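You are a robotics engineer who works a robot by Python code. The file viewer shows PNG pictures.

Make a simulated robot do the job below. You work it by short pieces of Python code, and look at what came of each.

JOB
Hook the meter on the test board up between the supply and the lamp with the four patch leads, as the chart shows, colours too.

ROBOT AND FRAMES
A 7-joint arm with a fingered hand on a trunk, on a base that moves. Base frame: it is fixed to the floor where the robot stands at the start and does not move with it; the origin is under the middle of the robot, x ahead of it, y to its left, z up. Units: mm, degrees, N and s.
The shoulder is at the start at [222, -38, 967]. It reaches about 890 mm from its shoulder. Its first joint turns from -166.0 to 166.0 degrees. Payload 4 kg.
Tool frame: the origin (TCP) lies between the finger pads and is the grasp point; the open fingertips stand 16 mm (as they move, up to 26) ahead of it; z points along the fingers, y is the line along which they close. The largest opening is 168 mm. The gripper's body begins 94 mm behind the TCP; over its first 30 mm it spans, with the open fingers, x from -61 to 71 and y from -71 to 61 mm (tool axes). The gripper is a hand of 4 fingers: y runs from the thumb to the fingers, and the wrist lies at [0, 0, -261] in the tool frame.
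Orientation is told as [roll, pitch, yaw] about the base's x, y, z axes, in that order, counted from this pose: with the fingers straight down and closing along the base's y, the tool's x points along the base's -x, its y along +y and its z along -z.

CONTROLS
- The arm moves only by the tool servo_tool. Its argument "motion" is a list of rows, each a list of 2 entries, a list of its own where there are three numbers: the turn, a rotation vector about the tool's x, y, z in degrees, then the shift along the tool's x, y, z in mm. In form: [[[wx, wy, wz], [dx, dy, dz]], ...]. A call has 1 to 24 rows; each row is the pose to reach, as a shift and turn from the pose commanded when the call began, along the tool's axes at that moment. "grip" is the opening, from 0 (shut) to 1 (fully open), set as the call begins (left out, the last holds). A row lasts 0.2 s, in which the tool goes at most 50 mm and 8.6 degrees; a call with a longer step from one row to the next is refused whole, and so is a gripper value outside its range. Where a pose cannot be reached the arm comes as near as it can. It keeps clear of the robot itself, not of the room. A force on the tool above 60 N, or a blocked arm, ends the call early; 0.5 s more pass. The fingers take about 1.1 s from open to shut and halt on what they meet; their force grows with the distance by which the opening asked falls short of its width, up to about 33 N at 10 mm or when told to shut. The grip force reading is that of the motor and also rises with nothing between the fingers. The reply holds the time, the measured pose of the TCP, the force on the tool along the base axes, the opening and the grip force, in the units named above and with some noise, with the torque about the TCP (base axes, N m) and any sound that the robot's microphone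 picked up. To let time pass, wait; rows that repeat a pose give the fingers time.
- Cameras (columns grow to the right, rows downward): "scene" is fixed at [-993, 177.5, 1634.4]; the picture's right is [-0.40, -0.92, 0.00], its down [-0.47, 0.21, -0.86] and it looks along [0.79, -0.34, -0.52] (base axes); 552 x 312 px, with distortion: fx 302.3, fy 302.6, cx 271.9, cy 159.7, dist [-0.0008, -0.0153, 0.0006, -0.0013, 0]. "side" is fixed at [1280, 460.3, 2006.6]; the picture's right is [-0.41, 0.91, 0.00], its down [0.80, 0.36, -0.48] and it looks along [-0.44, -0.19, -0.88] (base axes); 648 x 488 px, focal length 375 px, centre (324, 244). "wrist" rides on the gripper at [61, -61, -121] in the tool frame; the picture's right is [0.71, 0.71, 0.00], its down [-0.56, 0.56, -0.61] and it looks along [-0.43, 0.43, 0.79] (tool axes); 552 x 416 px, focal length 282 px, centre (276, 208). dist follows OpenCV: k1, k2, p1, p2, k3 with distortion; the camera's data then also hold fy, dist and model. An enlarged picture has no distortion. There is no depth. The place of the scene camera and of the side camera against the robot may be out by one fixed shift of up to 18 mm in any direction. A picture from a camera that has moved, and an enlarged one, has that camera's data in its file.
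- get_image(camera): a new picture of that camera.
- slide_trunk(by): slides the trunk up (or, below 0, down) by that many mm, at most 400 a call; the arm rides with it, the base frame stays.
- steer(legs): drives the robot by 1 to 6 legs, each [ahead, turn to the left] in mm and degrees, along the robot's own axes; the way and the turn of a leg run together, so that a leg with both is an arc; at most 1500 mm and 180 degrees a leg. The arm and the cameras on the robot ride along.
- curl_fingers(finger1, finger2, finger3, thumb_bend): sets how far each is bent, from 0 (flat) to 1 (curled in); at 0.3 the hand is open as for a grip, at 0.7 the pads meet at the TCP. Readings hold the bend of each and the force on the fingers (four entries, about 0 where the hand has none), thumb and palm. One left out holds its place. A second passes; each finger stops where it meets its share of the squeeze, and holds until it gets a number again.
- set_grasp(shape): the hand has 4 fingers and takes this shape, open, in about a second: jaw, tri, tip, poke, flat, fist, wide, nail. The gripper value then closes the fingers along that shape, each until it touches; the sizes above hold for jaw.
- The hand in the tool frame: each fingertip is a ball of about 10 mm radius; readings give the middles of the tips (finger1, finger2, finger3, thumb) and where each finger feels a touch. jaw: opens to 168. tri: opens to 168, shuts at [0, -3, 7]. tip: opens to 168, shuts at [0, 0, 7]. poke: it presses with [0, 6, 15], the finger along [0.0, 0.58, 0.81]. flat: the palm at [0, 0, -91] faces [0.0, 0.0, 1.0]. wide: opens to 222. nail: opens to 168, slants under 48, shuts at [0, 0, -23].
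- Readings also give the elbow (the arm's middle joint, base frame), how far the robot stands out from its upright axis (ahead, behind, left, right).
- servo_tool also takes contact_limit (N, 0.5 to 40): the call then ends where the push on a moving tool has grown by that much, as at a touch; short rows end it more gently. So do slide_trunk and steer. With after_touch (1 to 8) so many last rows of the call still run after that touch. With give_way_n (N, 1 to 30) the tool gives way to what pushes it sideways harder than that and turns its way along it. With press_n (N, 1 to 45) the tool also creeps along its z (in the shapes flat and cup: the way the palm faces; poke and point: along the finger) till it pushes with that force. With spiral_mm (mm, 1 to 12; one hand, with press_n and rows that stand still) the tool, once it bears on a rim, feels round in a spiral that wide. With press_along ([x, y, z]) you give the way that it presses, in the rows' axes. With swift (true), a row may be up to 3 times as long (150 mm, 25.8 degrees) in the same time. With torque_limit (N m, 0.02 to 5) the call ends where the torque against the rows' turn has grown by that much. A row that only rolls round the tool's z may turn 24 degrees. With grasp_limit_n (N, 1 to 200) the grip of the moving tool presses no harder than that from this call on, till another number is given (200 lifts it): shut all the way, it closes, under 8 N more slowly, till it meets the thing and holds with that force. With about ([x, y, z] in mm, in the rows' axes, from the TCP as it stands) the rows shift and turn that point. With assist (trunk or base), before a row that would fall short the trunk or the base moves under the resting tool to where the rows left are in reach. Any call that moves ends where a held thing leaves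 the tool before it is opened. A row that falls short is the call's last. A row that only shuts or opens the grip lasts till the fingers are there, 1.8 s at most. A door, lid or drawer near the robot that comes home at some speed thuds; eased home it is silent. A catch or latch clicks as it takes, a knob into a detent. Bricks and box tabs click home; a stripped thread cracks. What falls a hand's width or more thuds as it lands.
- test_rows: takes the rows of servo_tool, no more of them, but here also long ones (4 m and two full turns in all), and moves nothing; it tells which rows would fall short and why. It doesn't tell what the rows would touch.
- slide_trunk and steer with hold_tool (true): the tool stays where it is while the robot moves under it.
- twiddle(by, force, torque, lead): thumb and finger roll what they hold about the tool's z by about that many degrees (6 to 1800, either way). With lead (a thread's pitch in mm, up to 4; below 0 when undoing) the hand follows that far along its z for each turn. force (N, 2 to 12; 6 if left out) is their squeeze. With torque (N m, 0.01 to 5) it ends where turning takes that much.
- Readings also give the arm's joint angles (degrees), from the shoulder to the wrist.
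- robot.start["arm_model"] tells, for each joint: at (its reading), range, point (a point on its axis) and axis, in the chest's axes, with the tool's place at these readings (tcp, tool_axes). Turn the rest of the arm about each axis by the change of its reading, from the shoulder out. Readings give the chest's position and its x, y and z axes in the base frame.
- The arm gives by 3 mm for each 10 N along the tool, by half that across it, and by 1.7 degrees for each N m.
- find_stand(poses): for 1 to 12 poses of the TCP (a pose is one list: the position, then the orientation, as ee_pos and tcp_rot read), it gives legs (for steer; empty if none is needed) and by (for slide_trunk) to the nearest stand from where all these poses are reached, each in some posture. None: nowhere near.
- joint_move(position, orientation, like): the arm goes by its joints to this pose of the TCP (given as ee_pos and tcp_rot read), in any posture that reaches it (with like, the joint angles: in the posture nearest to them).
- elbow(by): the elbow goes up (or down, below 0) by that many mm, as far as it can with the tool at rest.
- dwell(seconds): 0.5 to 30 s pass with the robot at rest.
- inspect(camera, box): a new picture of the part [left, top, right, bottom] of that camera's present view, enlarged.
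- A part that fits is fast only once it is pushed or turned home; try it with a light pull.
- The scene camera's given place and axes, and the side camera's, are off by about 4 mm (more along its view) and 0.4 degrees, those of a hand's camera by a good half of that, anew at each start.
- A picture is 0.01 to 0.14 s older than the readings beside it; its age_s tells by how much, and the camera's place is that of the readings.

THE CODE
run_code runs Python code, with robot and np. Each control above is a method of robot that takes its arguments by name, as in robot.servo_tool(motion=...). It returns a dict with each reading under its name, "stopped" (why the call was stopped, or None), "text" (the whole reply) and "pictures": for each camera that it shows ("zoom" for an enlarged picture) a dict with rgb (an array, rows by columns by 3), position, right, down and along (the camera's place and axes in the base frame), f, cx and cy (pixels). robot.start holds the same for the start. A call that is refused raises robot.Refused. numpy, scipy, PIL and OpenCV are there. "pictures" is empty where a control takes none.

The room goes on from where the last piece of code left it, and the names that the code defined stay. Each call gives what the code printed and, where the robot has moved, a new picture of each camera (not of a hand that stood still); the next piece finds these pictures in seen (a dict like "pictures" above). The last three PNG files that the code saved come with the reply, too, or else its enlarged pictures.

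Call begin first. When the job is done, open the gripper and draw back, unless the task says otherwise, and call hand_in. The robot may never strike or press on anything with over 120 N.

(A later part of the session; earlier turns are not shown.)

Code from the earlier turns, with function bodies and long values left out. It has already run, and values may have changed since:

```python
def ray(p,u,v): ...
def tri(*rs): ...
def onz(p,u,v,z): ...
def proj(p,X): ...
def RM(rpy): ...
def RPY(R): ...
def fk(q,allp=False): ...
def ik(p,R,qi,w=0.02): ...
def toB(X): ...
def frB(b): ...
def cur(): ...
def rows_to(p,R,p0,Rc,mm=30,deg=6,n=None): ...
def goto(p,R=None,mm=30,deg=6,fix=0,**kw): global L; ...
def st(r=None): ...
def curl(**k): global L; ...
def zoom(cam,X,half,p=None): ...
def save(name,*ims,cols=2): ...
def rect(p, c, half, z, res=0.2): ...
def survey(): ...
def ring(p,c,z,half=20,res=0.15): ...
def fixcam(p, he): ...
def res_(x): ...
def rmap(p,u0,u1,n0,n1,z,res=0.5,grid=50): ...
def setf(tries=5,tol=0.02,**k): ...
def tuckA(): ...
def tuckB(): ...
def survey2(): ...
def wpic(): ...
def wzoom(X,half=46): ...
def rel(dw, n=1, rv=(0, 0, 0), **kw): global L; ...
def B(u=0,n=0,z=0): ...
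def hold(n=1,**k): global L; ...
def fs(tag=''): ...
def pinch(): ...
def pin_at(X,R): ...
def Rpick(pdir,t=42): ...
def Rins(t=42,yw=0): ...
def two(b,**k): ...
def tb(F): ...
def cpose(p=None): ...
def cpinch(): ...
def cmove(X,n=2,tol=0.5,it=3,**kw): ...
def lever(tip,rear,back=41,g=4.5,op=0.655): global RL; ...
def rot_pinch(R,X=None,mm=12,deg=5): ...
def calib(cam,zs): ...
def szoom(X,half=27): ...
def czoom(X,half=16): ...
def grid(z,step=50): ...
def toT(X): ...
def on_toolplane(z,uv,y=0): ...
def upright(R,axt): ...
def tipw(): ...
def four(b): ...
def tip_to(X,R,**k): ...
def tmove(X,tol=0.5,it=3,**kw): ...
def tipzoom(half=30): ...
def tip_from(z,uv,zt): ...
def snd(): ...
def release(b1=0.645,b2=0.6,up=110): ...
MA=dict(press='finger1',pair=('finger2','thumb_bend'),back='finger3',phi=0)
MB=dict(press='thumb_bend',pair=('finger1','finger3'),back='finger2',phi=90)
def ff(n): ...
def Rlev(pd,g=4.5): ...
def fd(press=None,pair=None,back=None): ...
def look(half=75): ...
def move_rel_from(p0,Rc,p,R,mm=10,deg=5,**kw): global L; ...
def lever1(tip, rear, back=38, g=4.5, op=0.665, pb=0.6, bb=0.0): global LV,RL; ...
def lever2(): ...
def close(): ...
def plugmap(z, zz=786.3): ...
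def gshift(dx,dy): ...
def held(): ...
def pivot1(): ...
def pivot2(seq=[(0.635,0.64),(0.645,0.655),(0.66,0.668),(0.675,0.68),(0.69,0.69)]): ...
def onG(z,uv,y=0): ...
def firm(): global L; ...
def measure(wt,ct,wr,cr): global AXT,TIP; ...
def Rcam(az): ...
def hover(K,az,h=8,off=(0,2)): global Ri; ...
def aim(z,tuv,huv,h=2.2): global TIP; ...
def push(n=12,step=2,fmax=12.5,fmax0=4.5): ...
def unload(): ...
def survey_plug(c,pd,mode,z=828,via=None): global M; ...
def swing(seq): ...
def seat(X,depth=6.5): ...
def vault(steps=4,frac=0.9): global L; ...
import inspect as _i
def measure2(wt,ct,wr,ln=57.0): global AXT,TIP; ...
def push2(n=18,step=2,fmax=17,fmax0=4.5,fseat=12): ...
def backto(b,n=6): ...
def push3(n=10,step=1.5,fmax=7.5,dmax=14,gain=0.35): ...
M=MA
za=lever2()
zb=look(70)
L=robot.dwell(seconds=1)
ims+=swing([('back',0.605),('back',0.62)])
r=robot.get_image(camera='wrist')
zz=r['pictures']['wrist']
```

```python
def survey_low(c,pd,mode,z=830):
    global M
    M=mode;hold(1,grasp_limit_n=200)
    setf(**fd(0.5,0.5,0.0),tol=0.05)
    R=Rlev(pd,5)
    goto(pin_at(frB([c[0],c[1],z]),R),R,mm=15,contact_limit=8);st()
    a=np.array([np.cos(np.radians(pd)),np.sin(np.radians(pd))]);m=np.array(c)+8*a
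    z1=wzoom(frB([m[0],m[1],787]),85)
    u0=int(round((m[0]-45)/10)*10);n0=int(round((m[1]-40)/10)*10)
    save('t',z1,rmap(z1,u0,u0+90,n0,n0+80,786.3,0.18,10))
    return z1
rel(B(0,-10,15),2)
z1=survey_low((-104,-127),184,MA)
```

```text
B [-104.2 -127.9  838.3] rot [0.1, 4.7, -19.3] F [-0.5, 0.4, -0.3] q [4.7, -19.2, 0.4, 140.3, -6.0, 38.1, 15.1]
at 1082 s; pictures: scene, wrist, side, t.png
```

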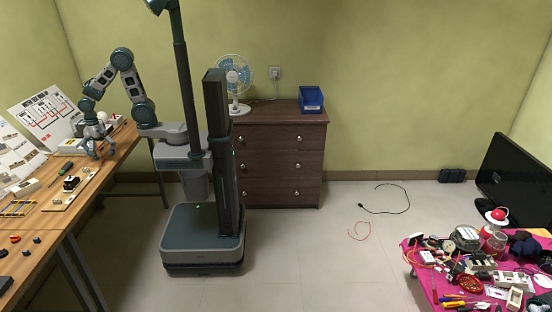

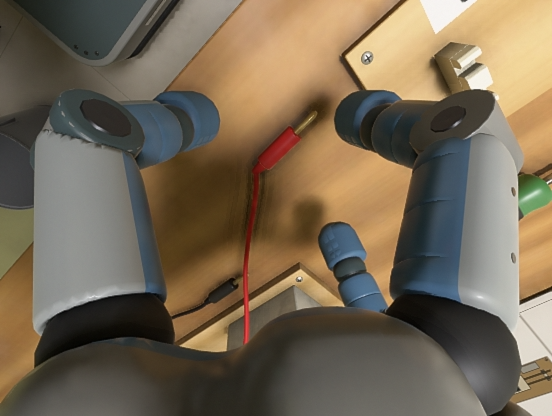

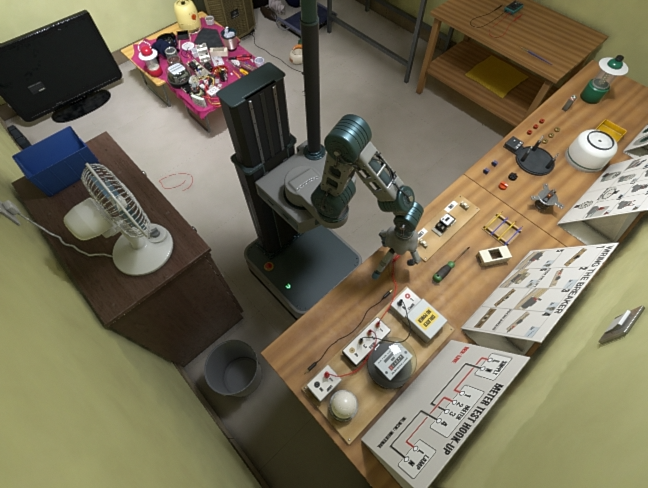

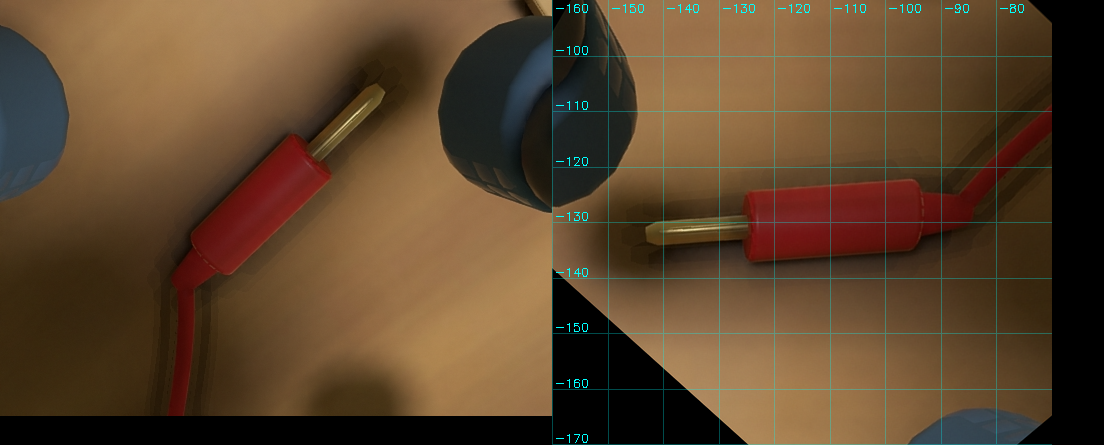

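```python
z0=lever1((-143.2,-132),(-94.3,-128.7),back=39,g=5.3,pb=0.603); save('t',z0,plugmap(z0))
```

```text
hover bend [0.6, 0.66, 0.04, 0.66] tips [[30.0, 0.4, 7.0], [-0.2, 18.0, 7.0], [-124.9, 0.4, -14.1], [-0.5, -17.2, 6.8]] ff [0.0, 0.1, 0.1, 0.0, 0.0, 0.0] touch None F [0.8, 0.2, 0.1] pinch [-104.4 -126.4  803.1]
[-103.7 -127.4  803.2] [-104.3 -129.4]
at 1087 s; pictures: scene, wrist, side, t.png
```

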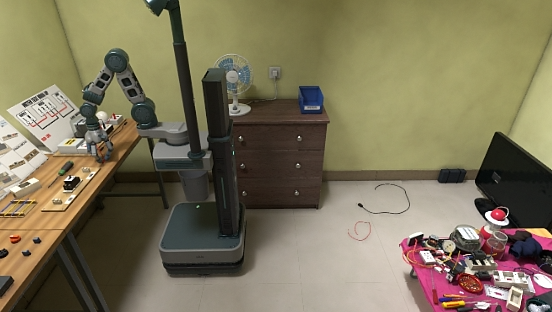

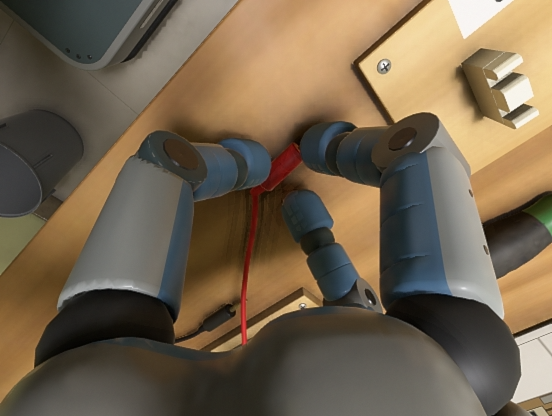

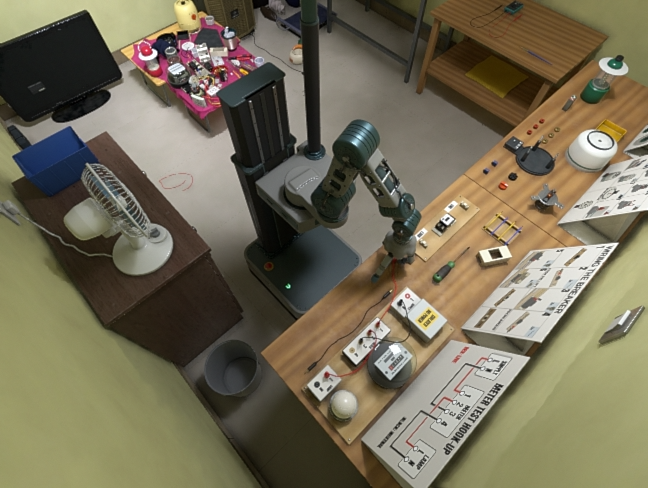

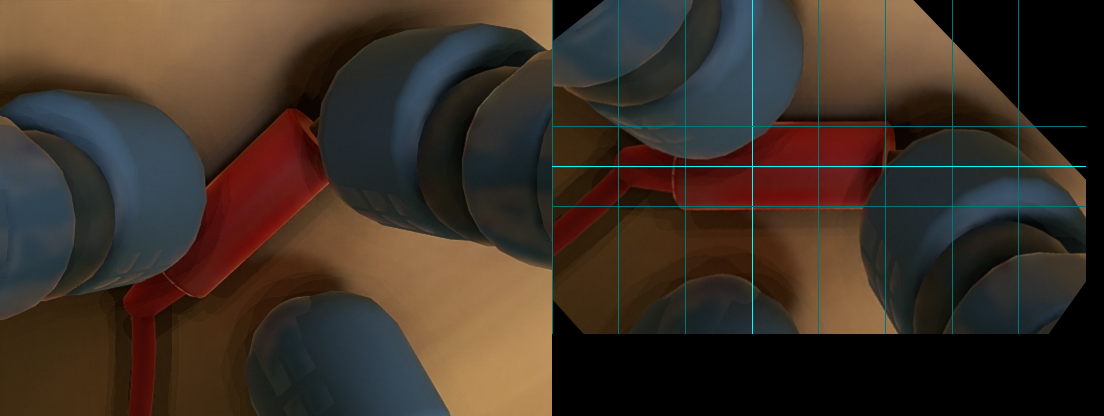

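```python
gshift(0,0.1);za=lever2()
hold(1,grasp_limit_n=12)
curl(finger2=0.678,thumb_bend=0.678);fs()
curl(finger2=0.70,thumb_bend=0.692);fs()
rel(B(0,0,3),3);fs('up3');rel(B(0,0,10),4);fs('lift');ims=[look(70)]
rel(B(25,8,0),5);fs('moved');ims.append(look(70))
for i in range(3):
    curl(**fd(back=0.3));fs(i);ims.append(look(70))
    if not held():break
save('t',*ims,czoom(pinch(),16),cols=2)
```

```text
low bend [0.6, 0.66, 0.04, 0.66] tips [[30.0, 0.4, 7.0], [-0.2, 18.0, 7.0], [-124.9, 0.4, -14.1], [-0.5, -17.2, 6.8]] ff [0.2, 0.0, 0.0, 0.1, 0.1, 0.0] touch None F [0.5, -0.6, 0.0] pinch [-104.3 -126.9  793.8]
down bend [0.6, 0.66, 0.04, 0.66] tips [[30.7, 0.5, 8.5], [-0.2, 18.0, 7.0], [-124.9, 0.4, -14.1], [-0.5, -17.2, 6.8]] ff [4.4, 0.0, 0.1, 0.0, 0.0, 0.0] touch [[30.0, -1.9, 17.5], None, None, None] F [-1.0, -0.2, 4.6] pinch [-104.6 -128.2  792.7]
[-104.4 -128.8  793.5]
 bend [0.6, 0.67, 0.04, 0.67] tips [[30.9, -0.4, 7.4], [-0.7, 15.9, 6.2], [-124.9, 0.4, -14.1], [-0.2, -16.2, 7.3]] ff [0.1, 0.0, 0.1, 0.0, 0.0, 0.0] touch None F [-0.19, 0.21, 0.84] pinch [-104.4 -126.9  790.6]
 bend [0.6, 0.67, 0.04, 0.69] tips [[30.9, -0.4, 7.4], [-0.9, 15.0, 9.3], [-124.9, 0.4, -14.1], [0.4, -11.2, 7.2]] ff [0.0, 10.4, 0.0, 0.0, 5.6, 0.1] touch [None, [-3.3, 11.3, 14.7], None, [0.4, -3.7, 9.1]] F [0.06, -0.35, 2.84] pinch [-103.2 -127.9  793. ]
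up3 bend [0.6, 0.66, 0.04, 0.69] tips [[30.9, -0.4, 7.4], [-0.1, 14.8, 10.3], [-124.9, 0.4, -14.1], [0.4, -11.2, 7.2]] ff [0.0, 3.8, 0.0, 0.0, 4.0, 0.0] touch [None, [-0.8, 8.3, 11.3], None, [-1.0, -3.8, 8.8]] F [-1.0, 0.0, -0.1] pinch [-104.1 -128.3  795.3]
lift bend [0.6, 0.66, 0.04, 0.69] tips [[30.9, -0.4, 7.4], [-0.1, 14.8, 10.3], [-124.9, 0.4, -14.1], [0.4, -11.2, 7.2]] ff [0.0, 3.8, 0.1, 0.1, 4.0, 0.0] touch [None, [-0.8, 8.4, 11.3], None, [-0.2, -4.2, 9.1]] F [-0.3, 1.0, -0.2] pinch [-103.5 -128.5  803.8]
moved bend [0.6, 0.66, 0.04, 0.69] tips [[30.9, -0.4, 7.4], [-0.1, 14.8, 10.3], [-124.9, 0.4, -14.1], [0.4, -11.2, 7.2]] ff [0.1, 3.8, 0.0, 0.1, 4.0, 0.1] touch [None, [-0.2, 7.7, 11.2], None, [0.2, -4.2, 9.2]] F [-0.2, -0.6, -0.3] pinch [ -78.6 -118.7  805. ]
0 bend [0.6, 0.66, 0.18, 0.69] tips [[30.9, -0.4, 7.4], [-0.1, 14.8, 10.3], [-108.5, 0.0, -2.0], [-0.2, -9.9, 5.4]] ff [0.0, 5.4, 0.1, 0.0, 5.6, 0.1] touch [None, [-0.9, 8.1, 11.0], None, [-0.4, -4.3, 8.9]] F [-0.29, -0.13, 0.01] pinch [ -78.8 -118.5  804.8]
1 bend [0.6, 0.68, 0.29, 0.68] tips [[30.9, -0.4, 7.4], [-0.3, 12.0, 8.1], [-95.0, -0.1, 6.4], [-0.3, -13.4, 6.9]] ff [0.0, 4.2, 0.0, 0.0, 4.1, 0.0] touch [None, [-0.9, 4.7, 9.8], None, [-0.4, -6.8, 7.7]] F [-0.12, -0.23, -0.06] pinch [ -78.8 -118.5  804.8]
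2 bend [0.6, 0.67, 0.3, 0.68] tips [[30.9, -0.4, 7.4], [0.2, 14.1, 8.6], [-94.1, -1.0, 6.0], [0.0, -12.0, 6.0]] ff [0.1, 3.8, 0.1, 0.1, 4.2, 0.1] touch [None, [-1.2, 6.9, 10.8], None, [-0.1, -4.8, 8.9]] F [-0.04, 0.08, -0.31] pinch [ -78.8 -118.5  804.8]
at 1100 s; pictures: scene, wrist, side, t.png
```

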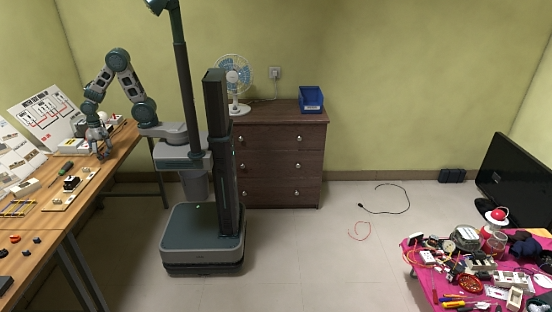

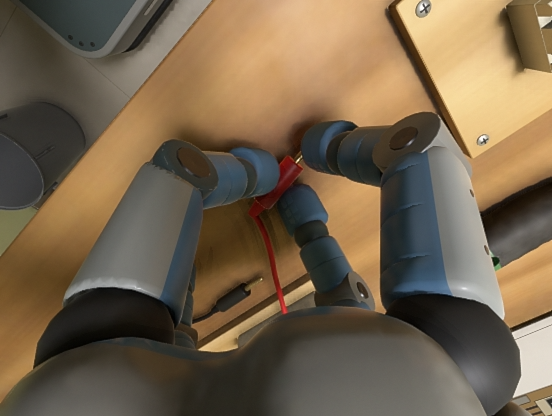

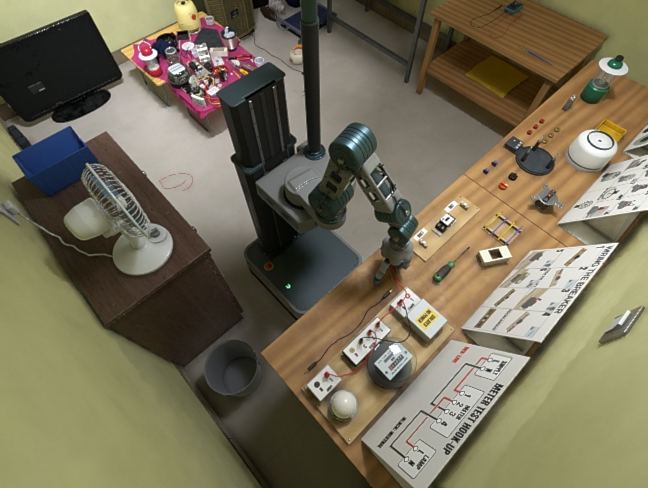

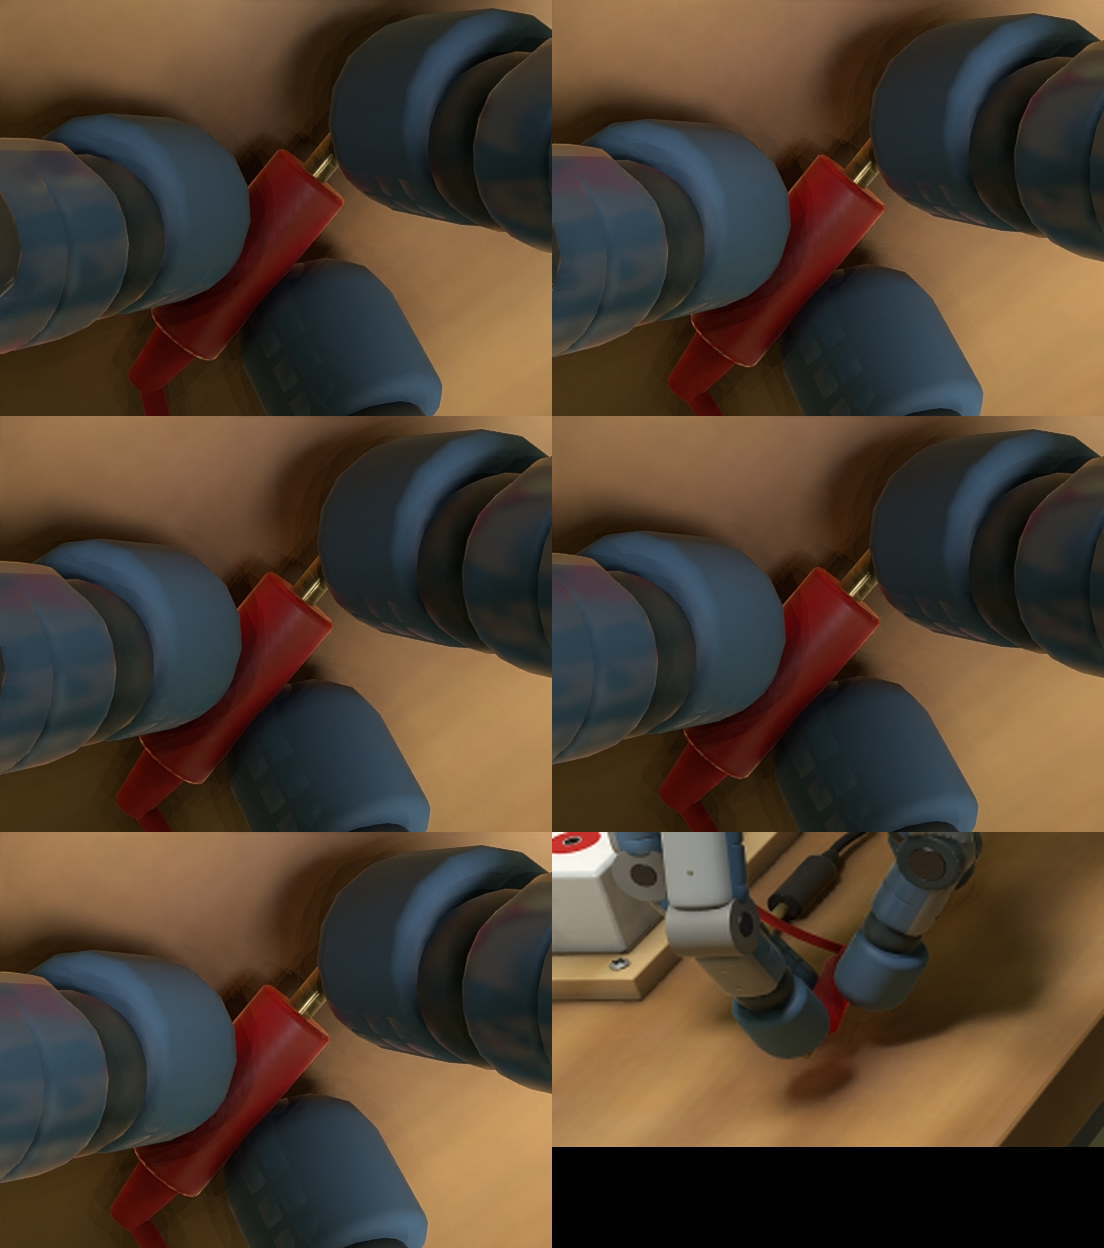

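```python
rot_pinch(Rlev(195,0),frB([-75,-115,809]));fs();ims=[]
for i in range(6):
    curl(**fd(back=0.57,press=0.618));fs(i);ims.append(look(70))
    if not held() or L['bend'][2]>0.55:break
save('t',*ims[-5:],czoom(pinch(),16),cols=2)
```

```text
bend [0.6, 0.67, 0.3, 0.68] tips [[30.9, -0.4, 7.4], [0.2, 14.1, 8.6], [-94.1, -1.0, 6.0], [0.0, -12.0, 6.0]] ff [0.0, 3.9, 0.1, 0.0, 4.1, 0.0] touch [None, [-1.0, 7.3, 10.5], None, [0.1, -4.7, 9.1]] F [0.0, -0.7, -0.8] pinch [ -74.5 -116.2  807.9]
0 bend [0.61, 0.67, 0.37, 0.7] tips [[29.3, -0.3, 6.9], [-0.9, 13.3, 10.2], [-78.7, 0.1, 11.6], [-0.4, -12.0, 6.6]] ff [0.0, 3.0, 0.0, 0.1, 3.4, 0.0] touch [None, [-1.1, 7.2, 12.5], None, [0.6, -5.0, 9.6]] F [0.12, 0.23, -0.32] pinch [ -74.4 -116.5  807.9]
1 bend [0.61, 0.68, 0.44, 0.69] tips [[29.3, -0.3, 6.9], [0.2, 13.4, 9.3], [-63.1, -0.4, 14.2], [-0.2, -10.6, 6.1]] ff [0.1, 3.6, 0.0, 0.0, 3.5, 0.1] touch [None, [-1.0, 6.1, 10.8], None, [-0.4, -5.1, 10.0]] F [-0.12, -0.21, -0.1] pinch [ -74.5 -116.4  807.9]
2 bend [0.61, 0.69, 0.46, 0.69] tips [[29.3, -0.3, 6.9], [0.3, 9.4, 8.0], [-58.7, 0.4, 14.1], [0.3, -11.6, 7.1]] ff [0.1, 2.9, 0.1, 0.0, 3.1, 0.0] touch [None, [-0.7, 3.0, 11.5], None, [-0.8, -6.5, 10.5]] F [-0.47, 0.17, -0.32] pinch [ -74.5 -116.4  807.9]
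3 bend [0.61, 0.7, 0.52, 0.69] tips [[29.3, -0.3, 6.9], [0.6, 8.9, 7.0], [-46.1, 0.4, 10.2], [0.3, -11.6, 7.1]] ff [0.1, 0.1, 0.0, 0.0, 0.1, 0.0] touch None F [0.02, 0.06, 0.03] pinch [ -74.5 -116.4  808. ]
at 1106 s; pictures: scene, wrist, side, t.png
```

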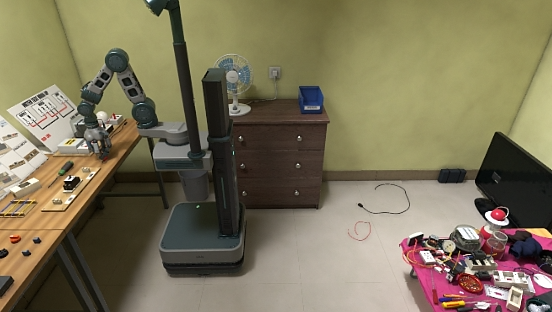

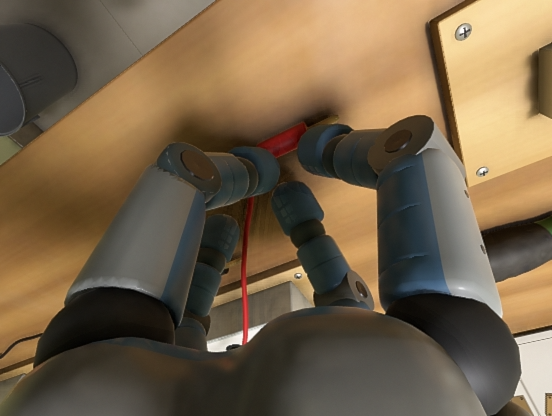

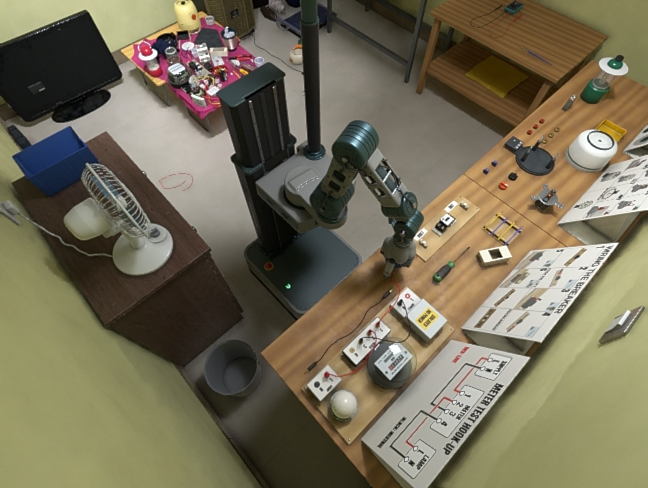

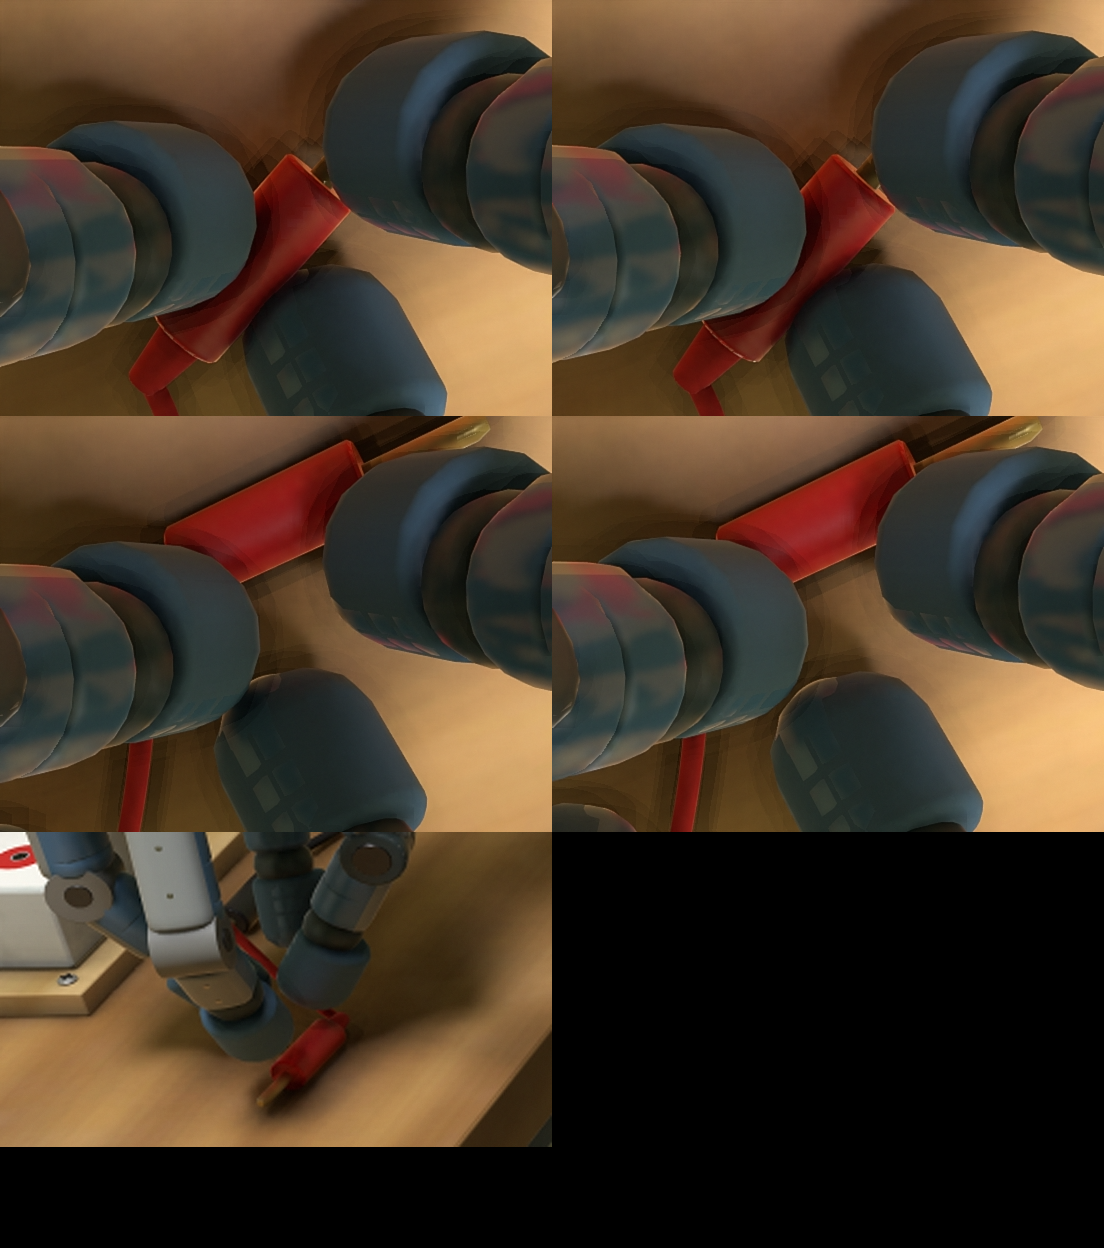

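```python
hold(1,grasp_limit_n=200);rel(B(0,0,40),3);setf(**fd(0.5,0.5,0.5),tol=0.07);rel(B(0,0,80),3)
M=MB;R=Rlev(178,0);print(RPY(R))
goto(pin_at(frB([-80,-125,930]),R),R,deg=8);st()
z1=survey_low((-80,-125),178,MB)
```

```text
[   0.    0. -115.]
B [ -82.  -124.   937.3] rot [-0.1, -0.2, -115.0] F [-0.9, 0.1, 0.0] q [-10.6, 4.9, -13.9, 131.0, -0.2, 62.9, 98.5]
B [ -79.2 -125.6  837.5] rot [-5.1, 0.2, -115.0] F [-0.4, -0.1, -0.6] q [-7.5, 7.3, -1.6, 142.6, -6.5, 38.5, 96.7]
at 1122 s; pictures: scene, wrist, side, t.png
```

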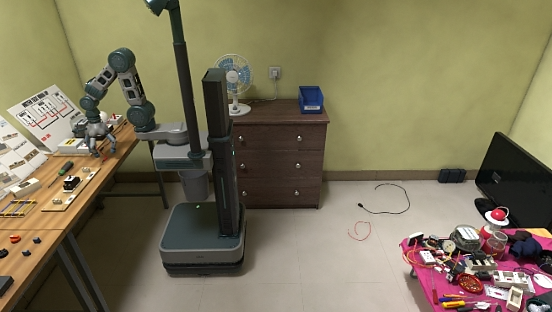

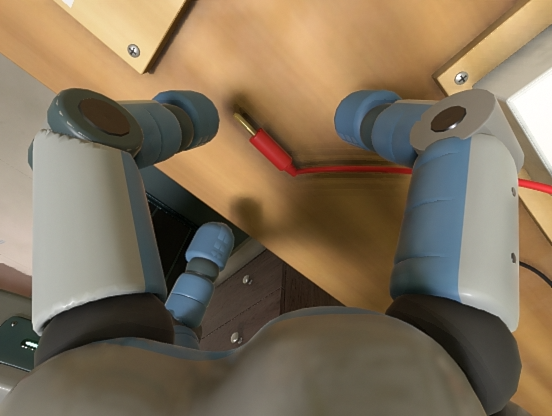

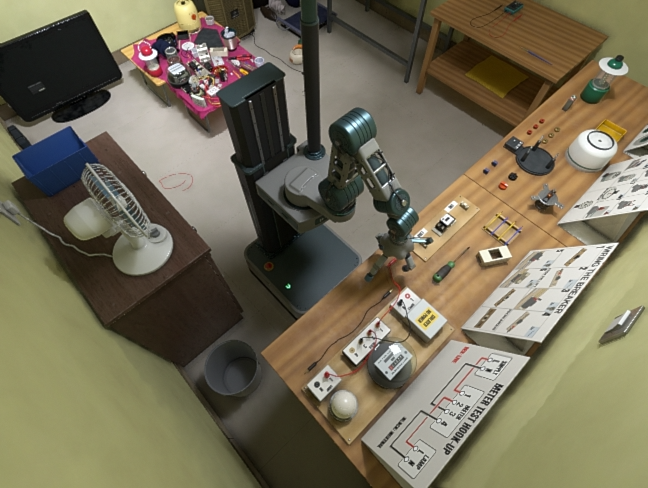

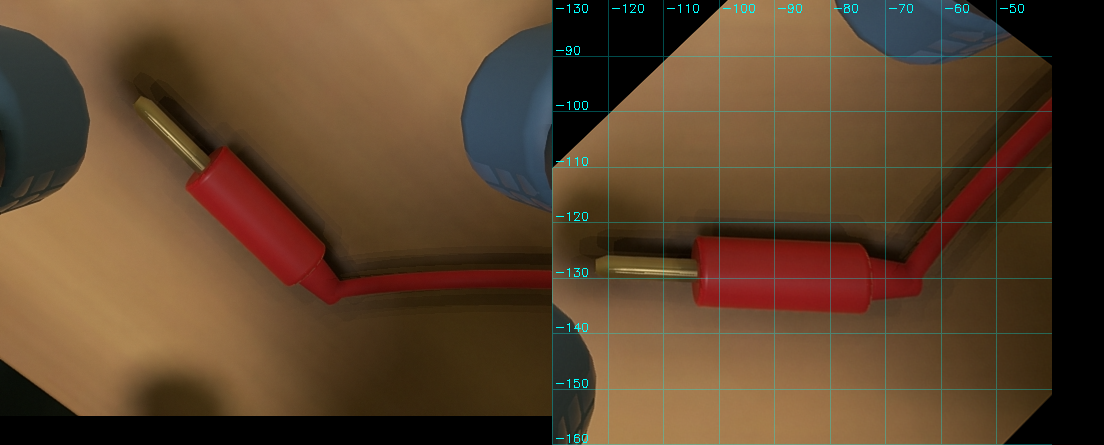

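```python
z0=lever1((-122.2,-127.5),(-73.5,-130),back=39,g=5.5,pb=0.603); save('t',z0,plugmap(z0))
```

```text
hover bend [0.66, 0.05, 0.66, 0.6] tips [[17.9, 0.1, 7.1], [0.4, 124.1, -14.2], [-18.5, -0.2, 7.5], [0.3, -30.8, 6.8]] ff [0.0, 0.1, 0.1, 0.0, 0.1, 0.0] touch None F [0.5, 0.8, -0.3] pinch [ -80.5 -128.1  803.2]
[ -80.9 -130.2  802.5] [ -83.3 -129.5]
at 1127 s; pictures: scene, wrist, side, t.png
```

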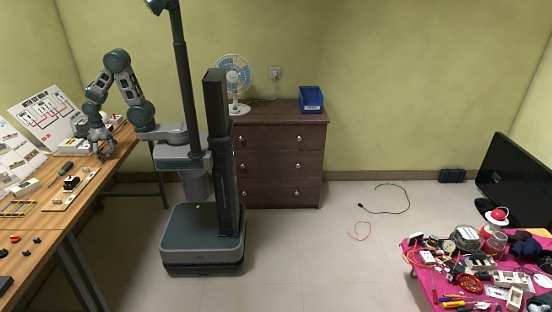

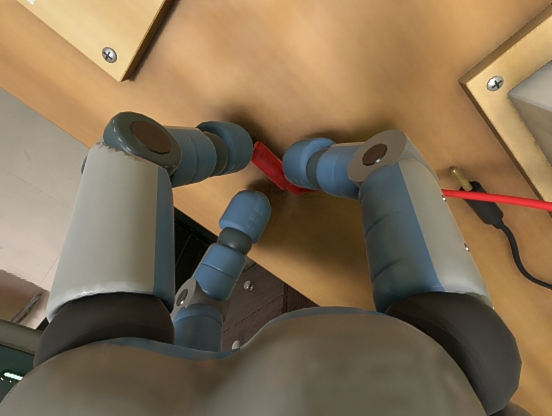

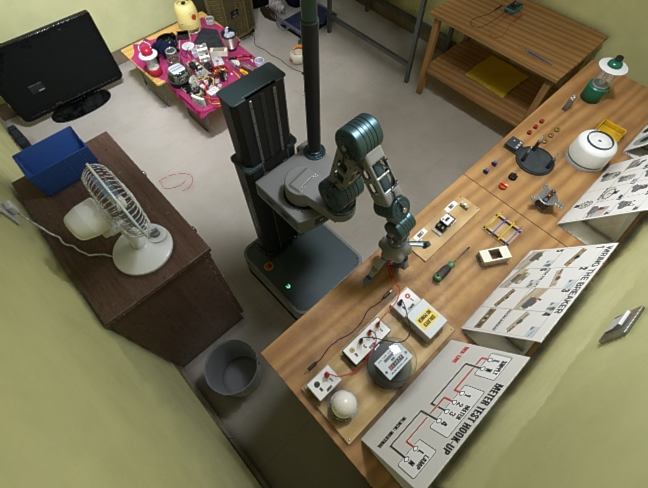

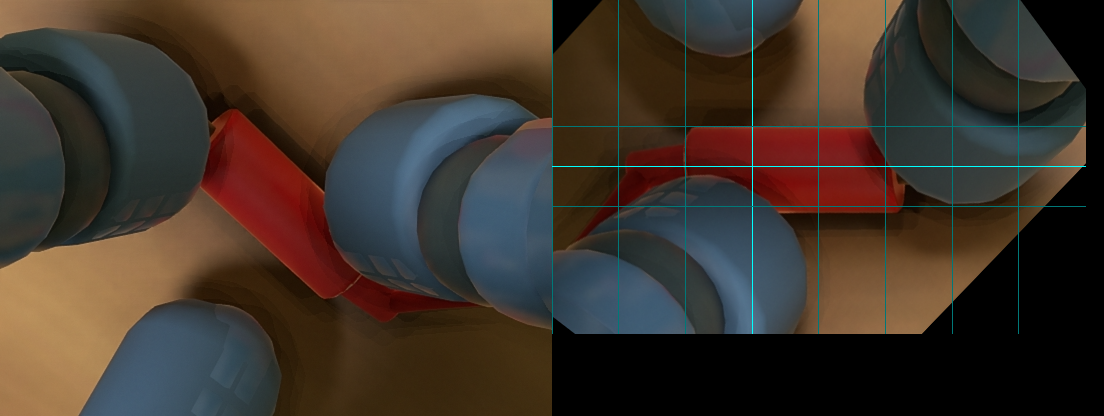

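```python
gshift(1.0,-0.6);za=lever2();zb=close();rel(B(0,0,12),4);fs('lift');save('t',za,zb,look(70),czoom(pinch(),12),cols=2)
```

```text
low bend [0.66, 0.05, 0.66, 0.6] tips [[17.9, 0.1, 7.1], [0.4, 124.1, -14.2], [-18.5, -0.2, 7.5], [0.3, -30.8, 6.8]] ff [0.0, 0.0, 0.0, 0.0, 0.2, 0.0] touch None F [0.4, 0.0, 0.1] pinch [ -81.5 -126.3  795.8]
down bend [0.66, 0.05, 0.66, 0.6] tips [[17.9, 0.1, 7.1], [0.0, 124.0, -12.5], [-18.5, -0.2, 7.5], [-0.4, -30.9, 7.3]] ff [0.0, 0.0, 0.0, 0.0, 2.8, 0.1] touch [None, None, None, [-1.7, -31.9, 16.9]] F [-1.3, -0.5, 3.2] pinch [ -82.7 -128.   792.5]
[ -81.3 -126.7  791.6]
0.678 bend [0.67, 0.05, 0.67, 0.6] tips [[15.7, -0.9, 7.0], [0.0, 124.0, -12.5], [-16.0, 0.2, 6.0], [0.4, -29.2, 6.4]] ff [0.1, 0.0, 0.0, 0.0, 0.9, 0.0] touch [None, None, None, [-0.9, -31.0, 17.4]] F [-0.47, 0.11, 3.0] pinch [ -82.9 -127.8  792.1]
0.695 bend [0.68, 0.05, 0.68, 0.6] tips [[14.2, 0.6, 7.7], [0.0, 124.0, -12.5], [-12.6, 0.0, 7.6], [0.1, -29.6, 6.4]] ff [3.1, 0.0, 6.6, 0.0, 0.4, 0.1] touch [[7.6, 1.3, 9.3], None, [-10.8, 3.5, 13.9], [-0.1, -29.0, 16.1]] F [-0.76, 0.21, 2.9] pinch [ -83.  -128.4  792.5]
STOP stopped in row 2: the held thing left the tool; the commanded pose is now the measured one
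up3 bend [0.68, 0.05, 0.67, 0.6] tips [[13.1, 0.0, 8.0], [0.0, 124.0, -12.5], [-14.1, 0.0, 8.0], [-0.3, -30.6, 7.9]] ff [2.0, 0.0, 2.8, 0.1, 0.0, 0.0] touch [[4.7, -0.2, 7.6], None, [-8.6, 1.5, 11.3], None] F [0.0, 1.3, 0.5] pinch [ -83.  -128.3  792.5]
lift bend [0.69, 0.05, 0.66, 0.6] tips [[10.9, 0.1, 6.0], [0.0, 124.0, -12.5], [-16.8, 0.6, 7.9], [-0.3, -31.0, 6.0]] ff [2.0, 0.0, 2.0, 0.0, 0.1, 0.0] touch [[3.1, 0.1, 7.9], None, [-9.8, 0.6, 6.6], None] F [-0.4, 0.6, -0.1] pinch [ -82.3 -127.2  805.8]
at 1137 s; pictures: scene, wrist, side, t.png
```

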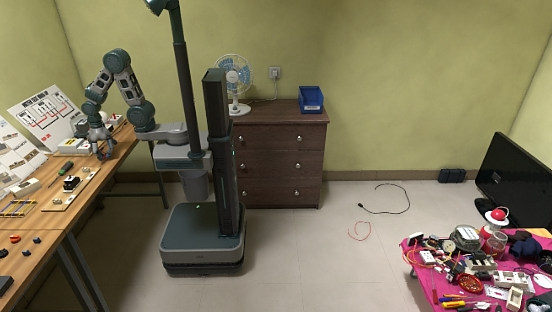

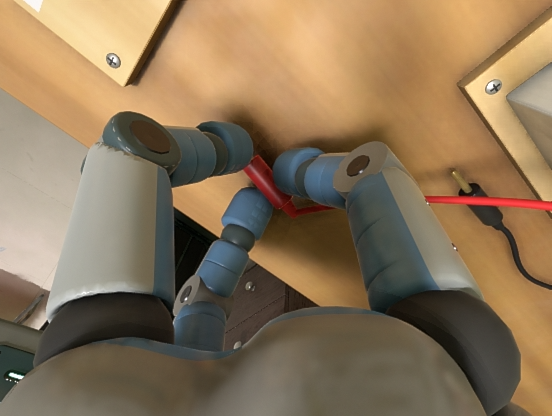

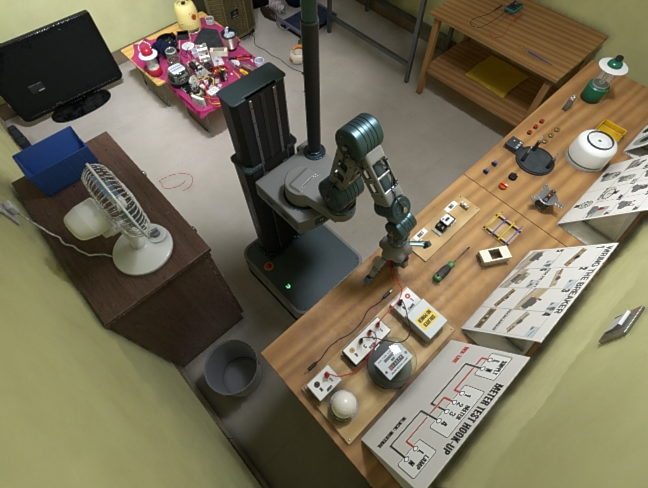

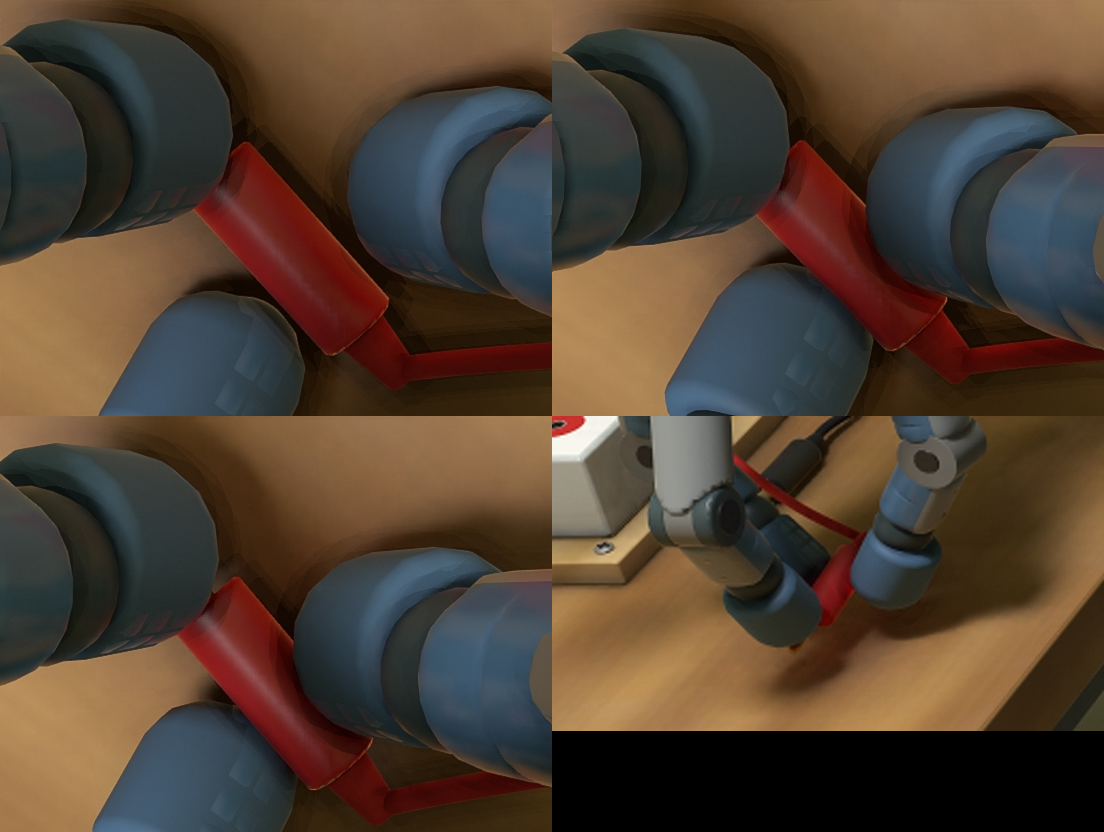

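```python
curl(finger1=0.688,finger3=0.705);fs('pair')
rot_pinch(Rlev(185,0),frB([-75,-122,809]));fs();ims=[]
for i in range(8):
    curl(**fd(back=0.57));fs(i)
    if not held() or L['bend'][1]>0.55:break
ims.append(look(70))
save('t',*ims[-5:],czoom(pinch(),16),cols=2)
```

```text
pair bend [0.68, 0.05, 0.67, 0.6] tips [[15.2, -0.2, 6.6], [0.0, 124.0, -12.5], [-14.4, -0.5, 8.9], [-0.3, -31.0, 6.0]] ff [0.8, 0.0, 0.8, 0.1, 0.1, 0.1] touch [[5.7, 0.3, 8.7], None, [-6.6, 0.6, 8.3], None] F [-0.21, -0.05, -0.08] pinch [ -82.2 -127.1  805.7]
 bend [0.68, 0.05, 0.67, 0.6] tips [[14.2, -0.1, 5.6], [0.0, 124.0, -12.5], [-14.4, -0.5, 8.9], [-0.3, -31.0, 6.0]] ff [1.4, 0.0, 1.4, 0.0, 0.0, 0.0] touch [[6.5, -0.6, 8.5], None, [-6.4, 0.5, 9.6], None] F [0.7, -0.3, -1.1] pinch [ -74.2 -122.4  808.9]
0 bend [0.68, 0.19, 0.66, 0.6] tips [[13.8, 0.4, 7.6], [0.1, 107.3, -0.8], [-13.2, 0.1, 11.4], [-0.3, -31.0, 6.0]] ff [1.4, 0.0, 1.4, 0.1, 0.1, 0.0] touch [[6.4, 0.3, 8.6], None, [-6.2, 1.5, 9.4], None] F [-0.04, -0.01, 0.1] pinch [ -74.2 -122.4  808.7]
1 bend [0.68, 0.33, 0.66, 0.6] tips [[13.1, 0.0, 7.0], [-0.5, 87.6, 7.0], [-15.2, 0.3, 11.9], [-0.3, -31.0, 6.0]] ff [1.6, 0.0, 1.7, 0.0, 0.0, 0.0] touch [[6.0, 0.1, 10.0], None, [-7.4, 1.1, 11.8], None] F [0.12, -0.44, -0.06] pinch [ -74.2 -122.4  808.7]
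2 bend [0.68, 0.4, 0.66, 0.6] tips [[14.3, 1.0, 7.5], [0.3, 71.3, 10.6], [-14.1, -0.3, 12.0], [-0.3, -31.0, 6.0]] ff [1.6, 0.0, 1.6, 0.0, 0.0, 0.1] touch [[5.7, -0.4, 9.7], None, [-5.5, 1.3, 12.2], None] F [-0.04, -0.1, 0.0] pinch [ -74.2 -122.4  808.7]
3 bend [0.68, 0.5, 0.65, 0.6] tips [[14.3, 1.0, 7.5], [-0.1, 50.0, 12.2], [-14.1, -0.3, 12.0], [-0.3, -31.0, 6.0]] ff [1.3, 0.0, 1.3, 0.0, 0.0, 0.0] touch [[5.4, 0.5, 11.7], None, [-5.8, 0.9, 12.8], None] F [-0.14, -0.15, 0.01] pinch [ -74.2 -122.4  808.7]
4 bend [0.68, 0.54, 0.65, 0.6] tips [[14.3, 1.0, 7.5], [0.3, 42.2, 8.4], [-14.2, 0.6, 14.0], [-0.3, -31.0, 6.0]] ff [1.3, 0.1, 1.3, 0.1, 0.0, 0.1] touch [[7.1, 1.0, 11.2], None, [-5.6, 2.1, 14.2], None] F [0.01, 0.11, -0.13] pinch [ -74.2 -122.4  808.7]
5 bend [0.68, 0.56, 0.66, 0.6] tips [[14.3, 1.0, 7.5], [0.0, 39.0, 7.5], [-13.2, 0.2, 13.4], [-0.3, -31.0, 6.0]] ff [1.4, 0.0, 1.4, 0.0, 0.0, 0.1] touch [[7.5, 0.5, 11.0], None, [-5.2, 1.8, 14.6], None] F [0.0, 0.05, -0.42] pinch [ -74.2 -122.4  808.7]
at 1145 s; pictures: scene, wrist, side, t.png
```

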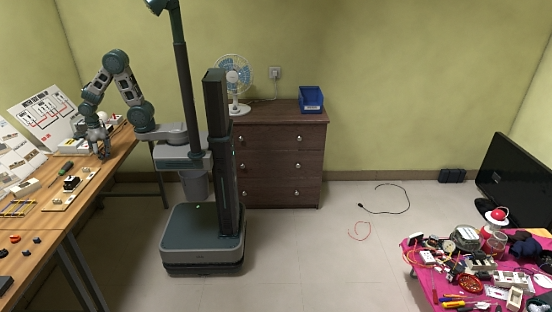

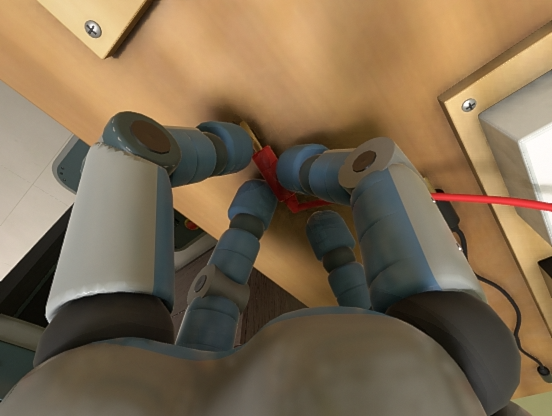

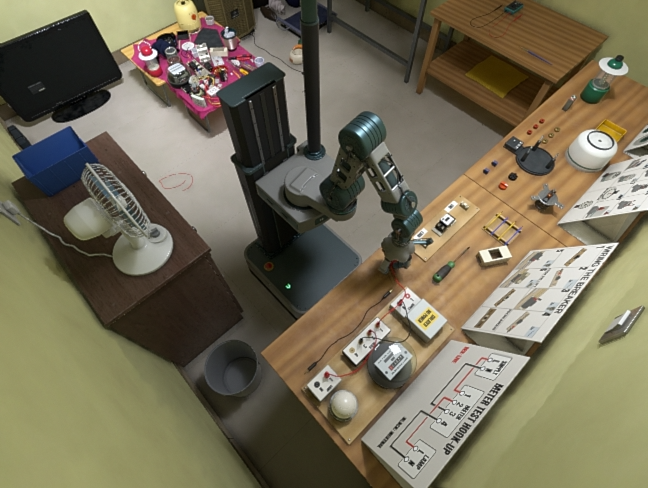

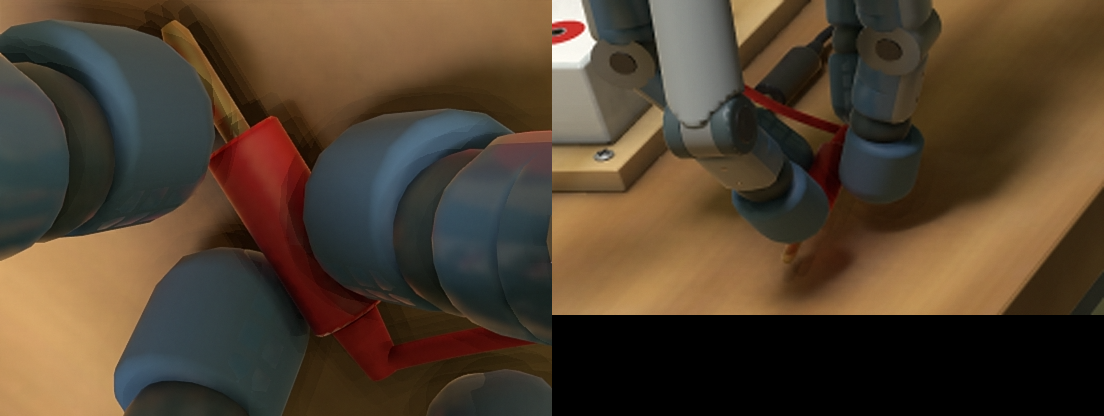

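```python
rel(B(0,0,-7),4,contact_limit=3);fs()
hold(1,grasp_limit_n=200);curl(**fd(pair=0.63));fs()
rel(B(0,0,32),4);setf(**fd(0.5,0.5,0.0),tol=0.05);fs()
z1=survey_low((-76,-122),188,MB)
```

```text
bend [0.68, 0.56, 0.66, 0.6] tips [[14.3, 1.0, 7.5], [0.0, 39.0, 7.5], [-13.2, 0.2, 13.4], [-0.3, -31.0, 6.0]] ff [1.5, 0.1, 1.3, 0.0, 0.0, 0.0] touch [[7.1, 0.4, 10.2], None, [-4.4, 1.6, 14.1], None] F [-0.2, 1.2, -0.1] pinch [ -75.4 -121.4  801.1]
 bend [0.63, 0.56, 0.58, 0.6] tips [[24.1, -0.1, 5.5], [0.0, 39.0, 7.5], [-31.8, -0.2, 11.9], [-0.3, -31.0, 6.0]] ff [0.1, 0.0, 0.0, 0.0, 0.0, 0.1] touch None F [0.07, 0.01, -0.11] pinch [ -75.4 -121.5  801.2]
 bend [0.5, 0.05, 0.5, 0.5] tips [[51.3, 0.1, 7.0], [0.3, 123.6, -13.0], [-50.6, -0.5, 6.5], [-0.1, -51.2, 7.3]] ff [0.1, 0.0, 0.0, 0.0, 0.0, 0.1] touch None F [0.0, -0.09, -0.22] pinch [ -75.  -122.7  833.6]
B [ -75.7 -121.   837.3] rot [-5.2, 0.2, -104.5] F [0.0, 0.5, 0.1] q [-5.6, 5.5, 0.3, 140.7, -6.7, 39.4, 86.5]
at 1155 s; pictures: scene, wrist, side, t.png
```

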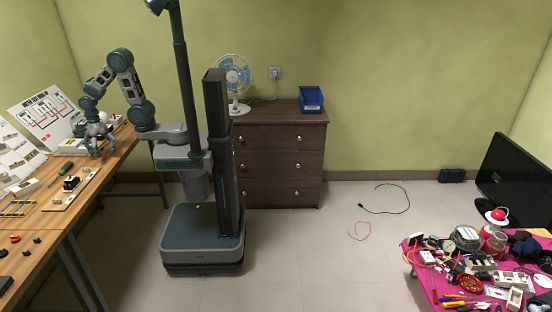

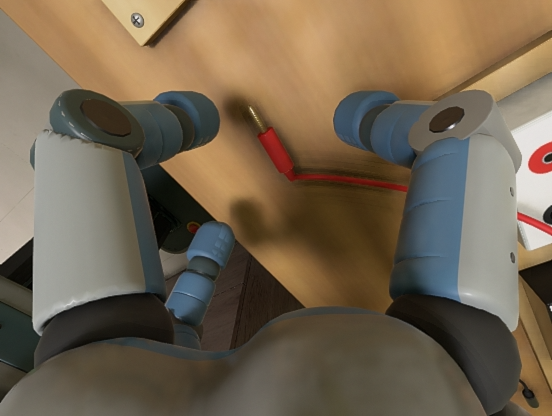

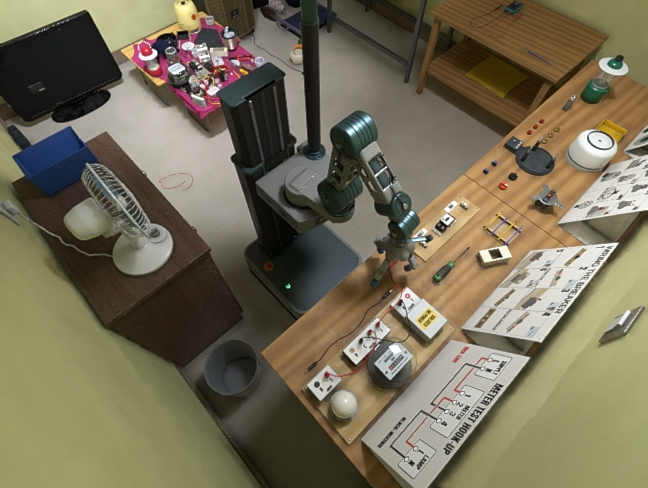

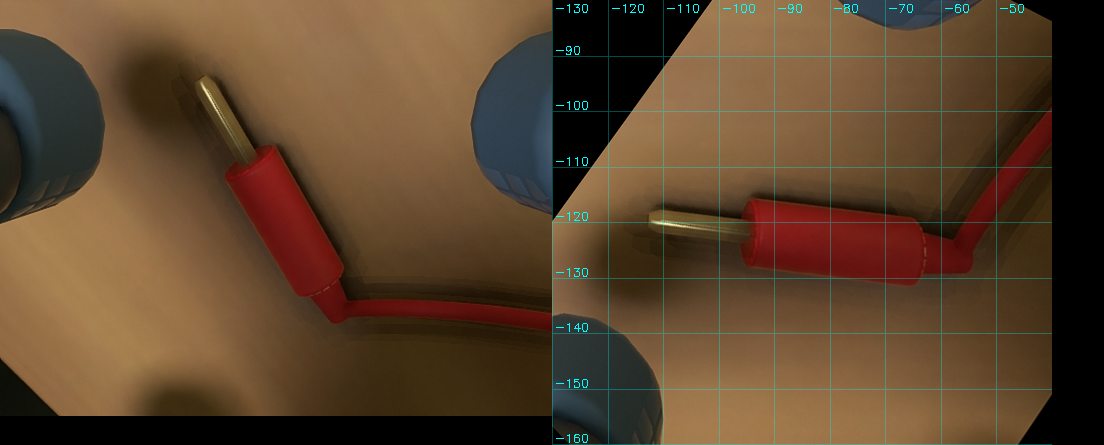

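```python
z0=lever1((-112.6,-119.6),(-64.2,-125.5),back=39,g=5.5,pb=0.603); save('t',z0,plugmap(z0))
```

```text
hover bend [0.66, 0.05, 0.66, 0.6] tips [[17.4, 0.9, 6.7], [0.3, 123.6, -13.0], [-17.9, 0.8, 7.3], [0.8, -30.2, 7.8]] ff [0.0, 0.1, 0.1, 0.0, 0.0, 0.0] touch None F [-0.4, 0.3, 0.2] pinch [ -74.2 -123.   802.5]
[ -74.3 -125.4  802.9] [ -73.9 -124.3]
at 1160 s; pictures: scene, wrist, side, t.png
```

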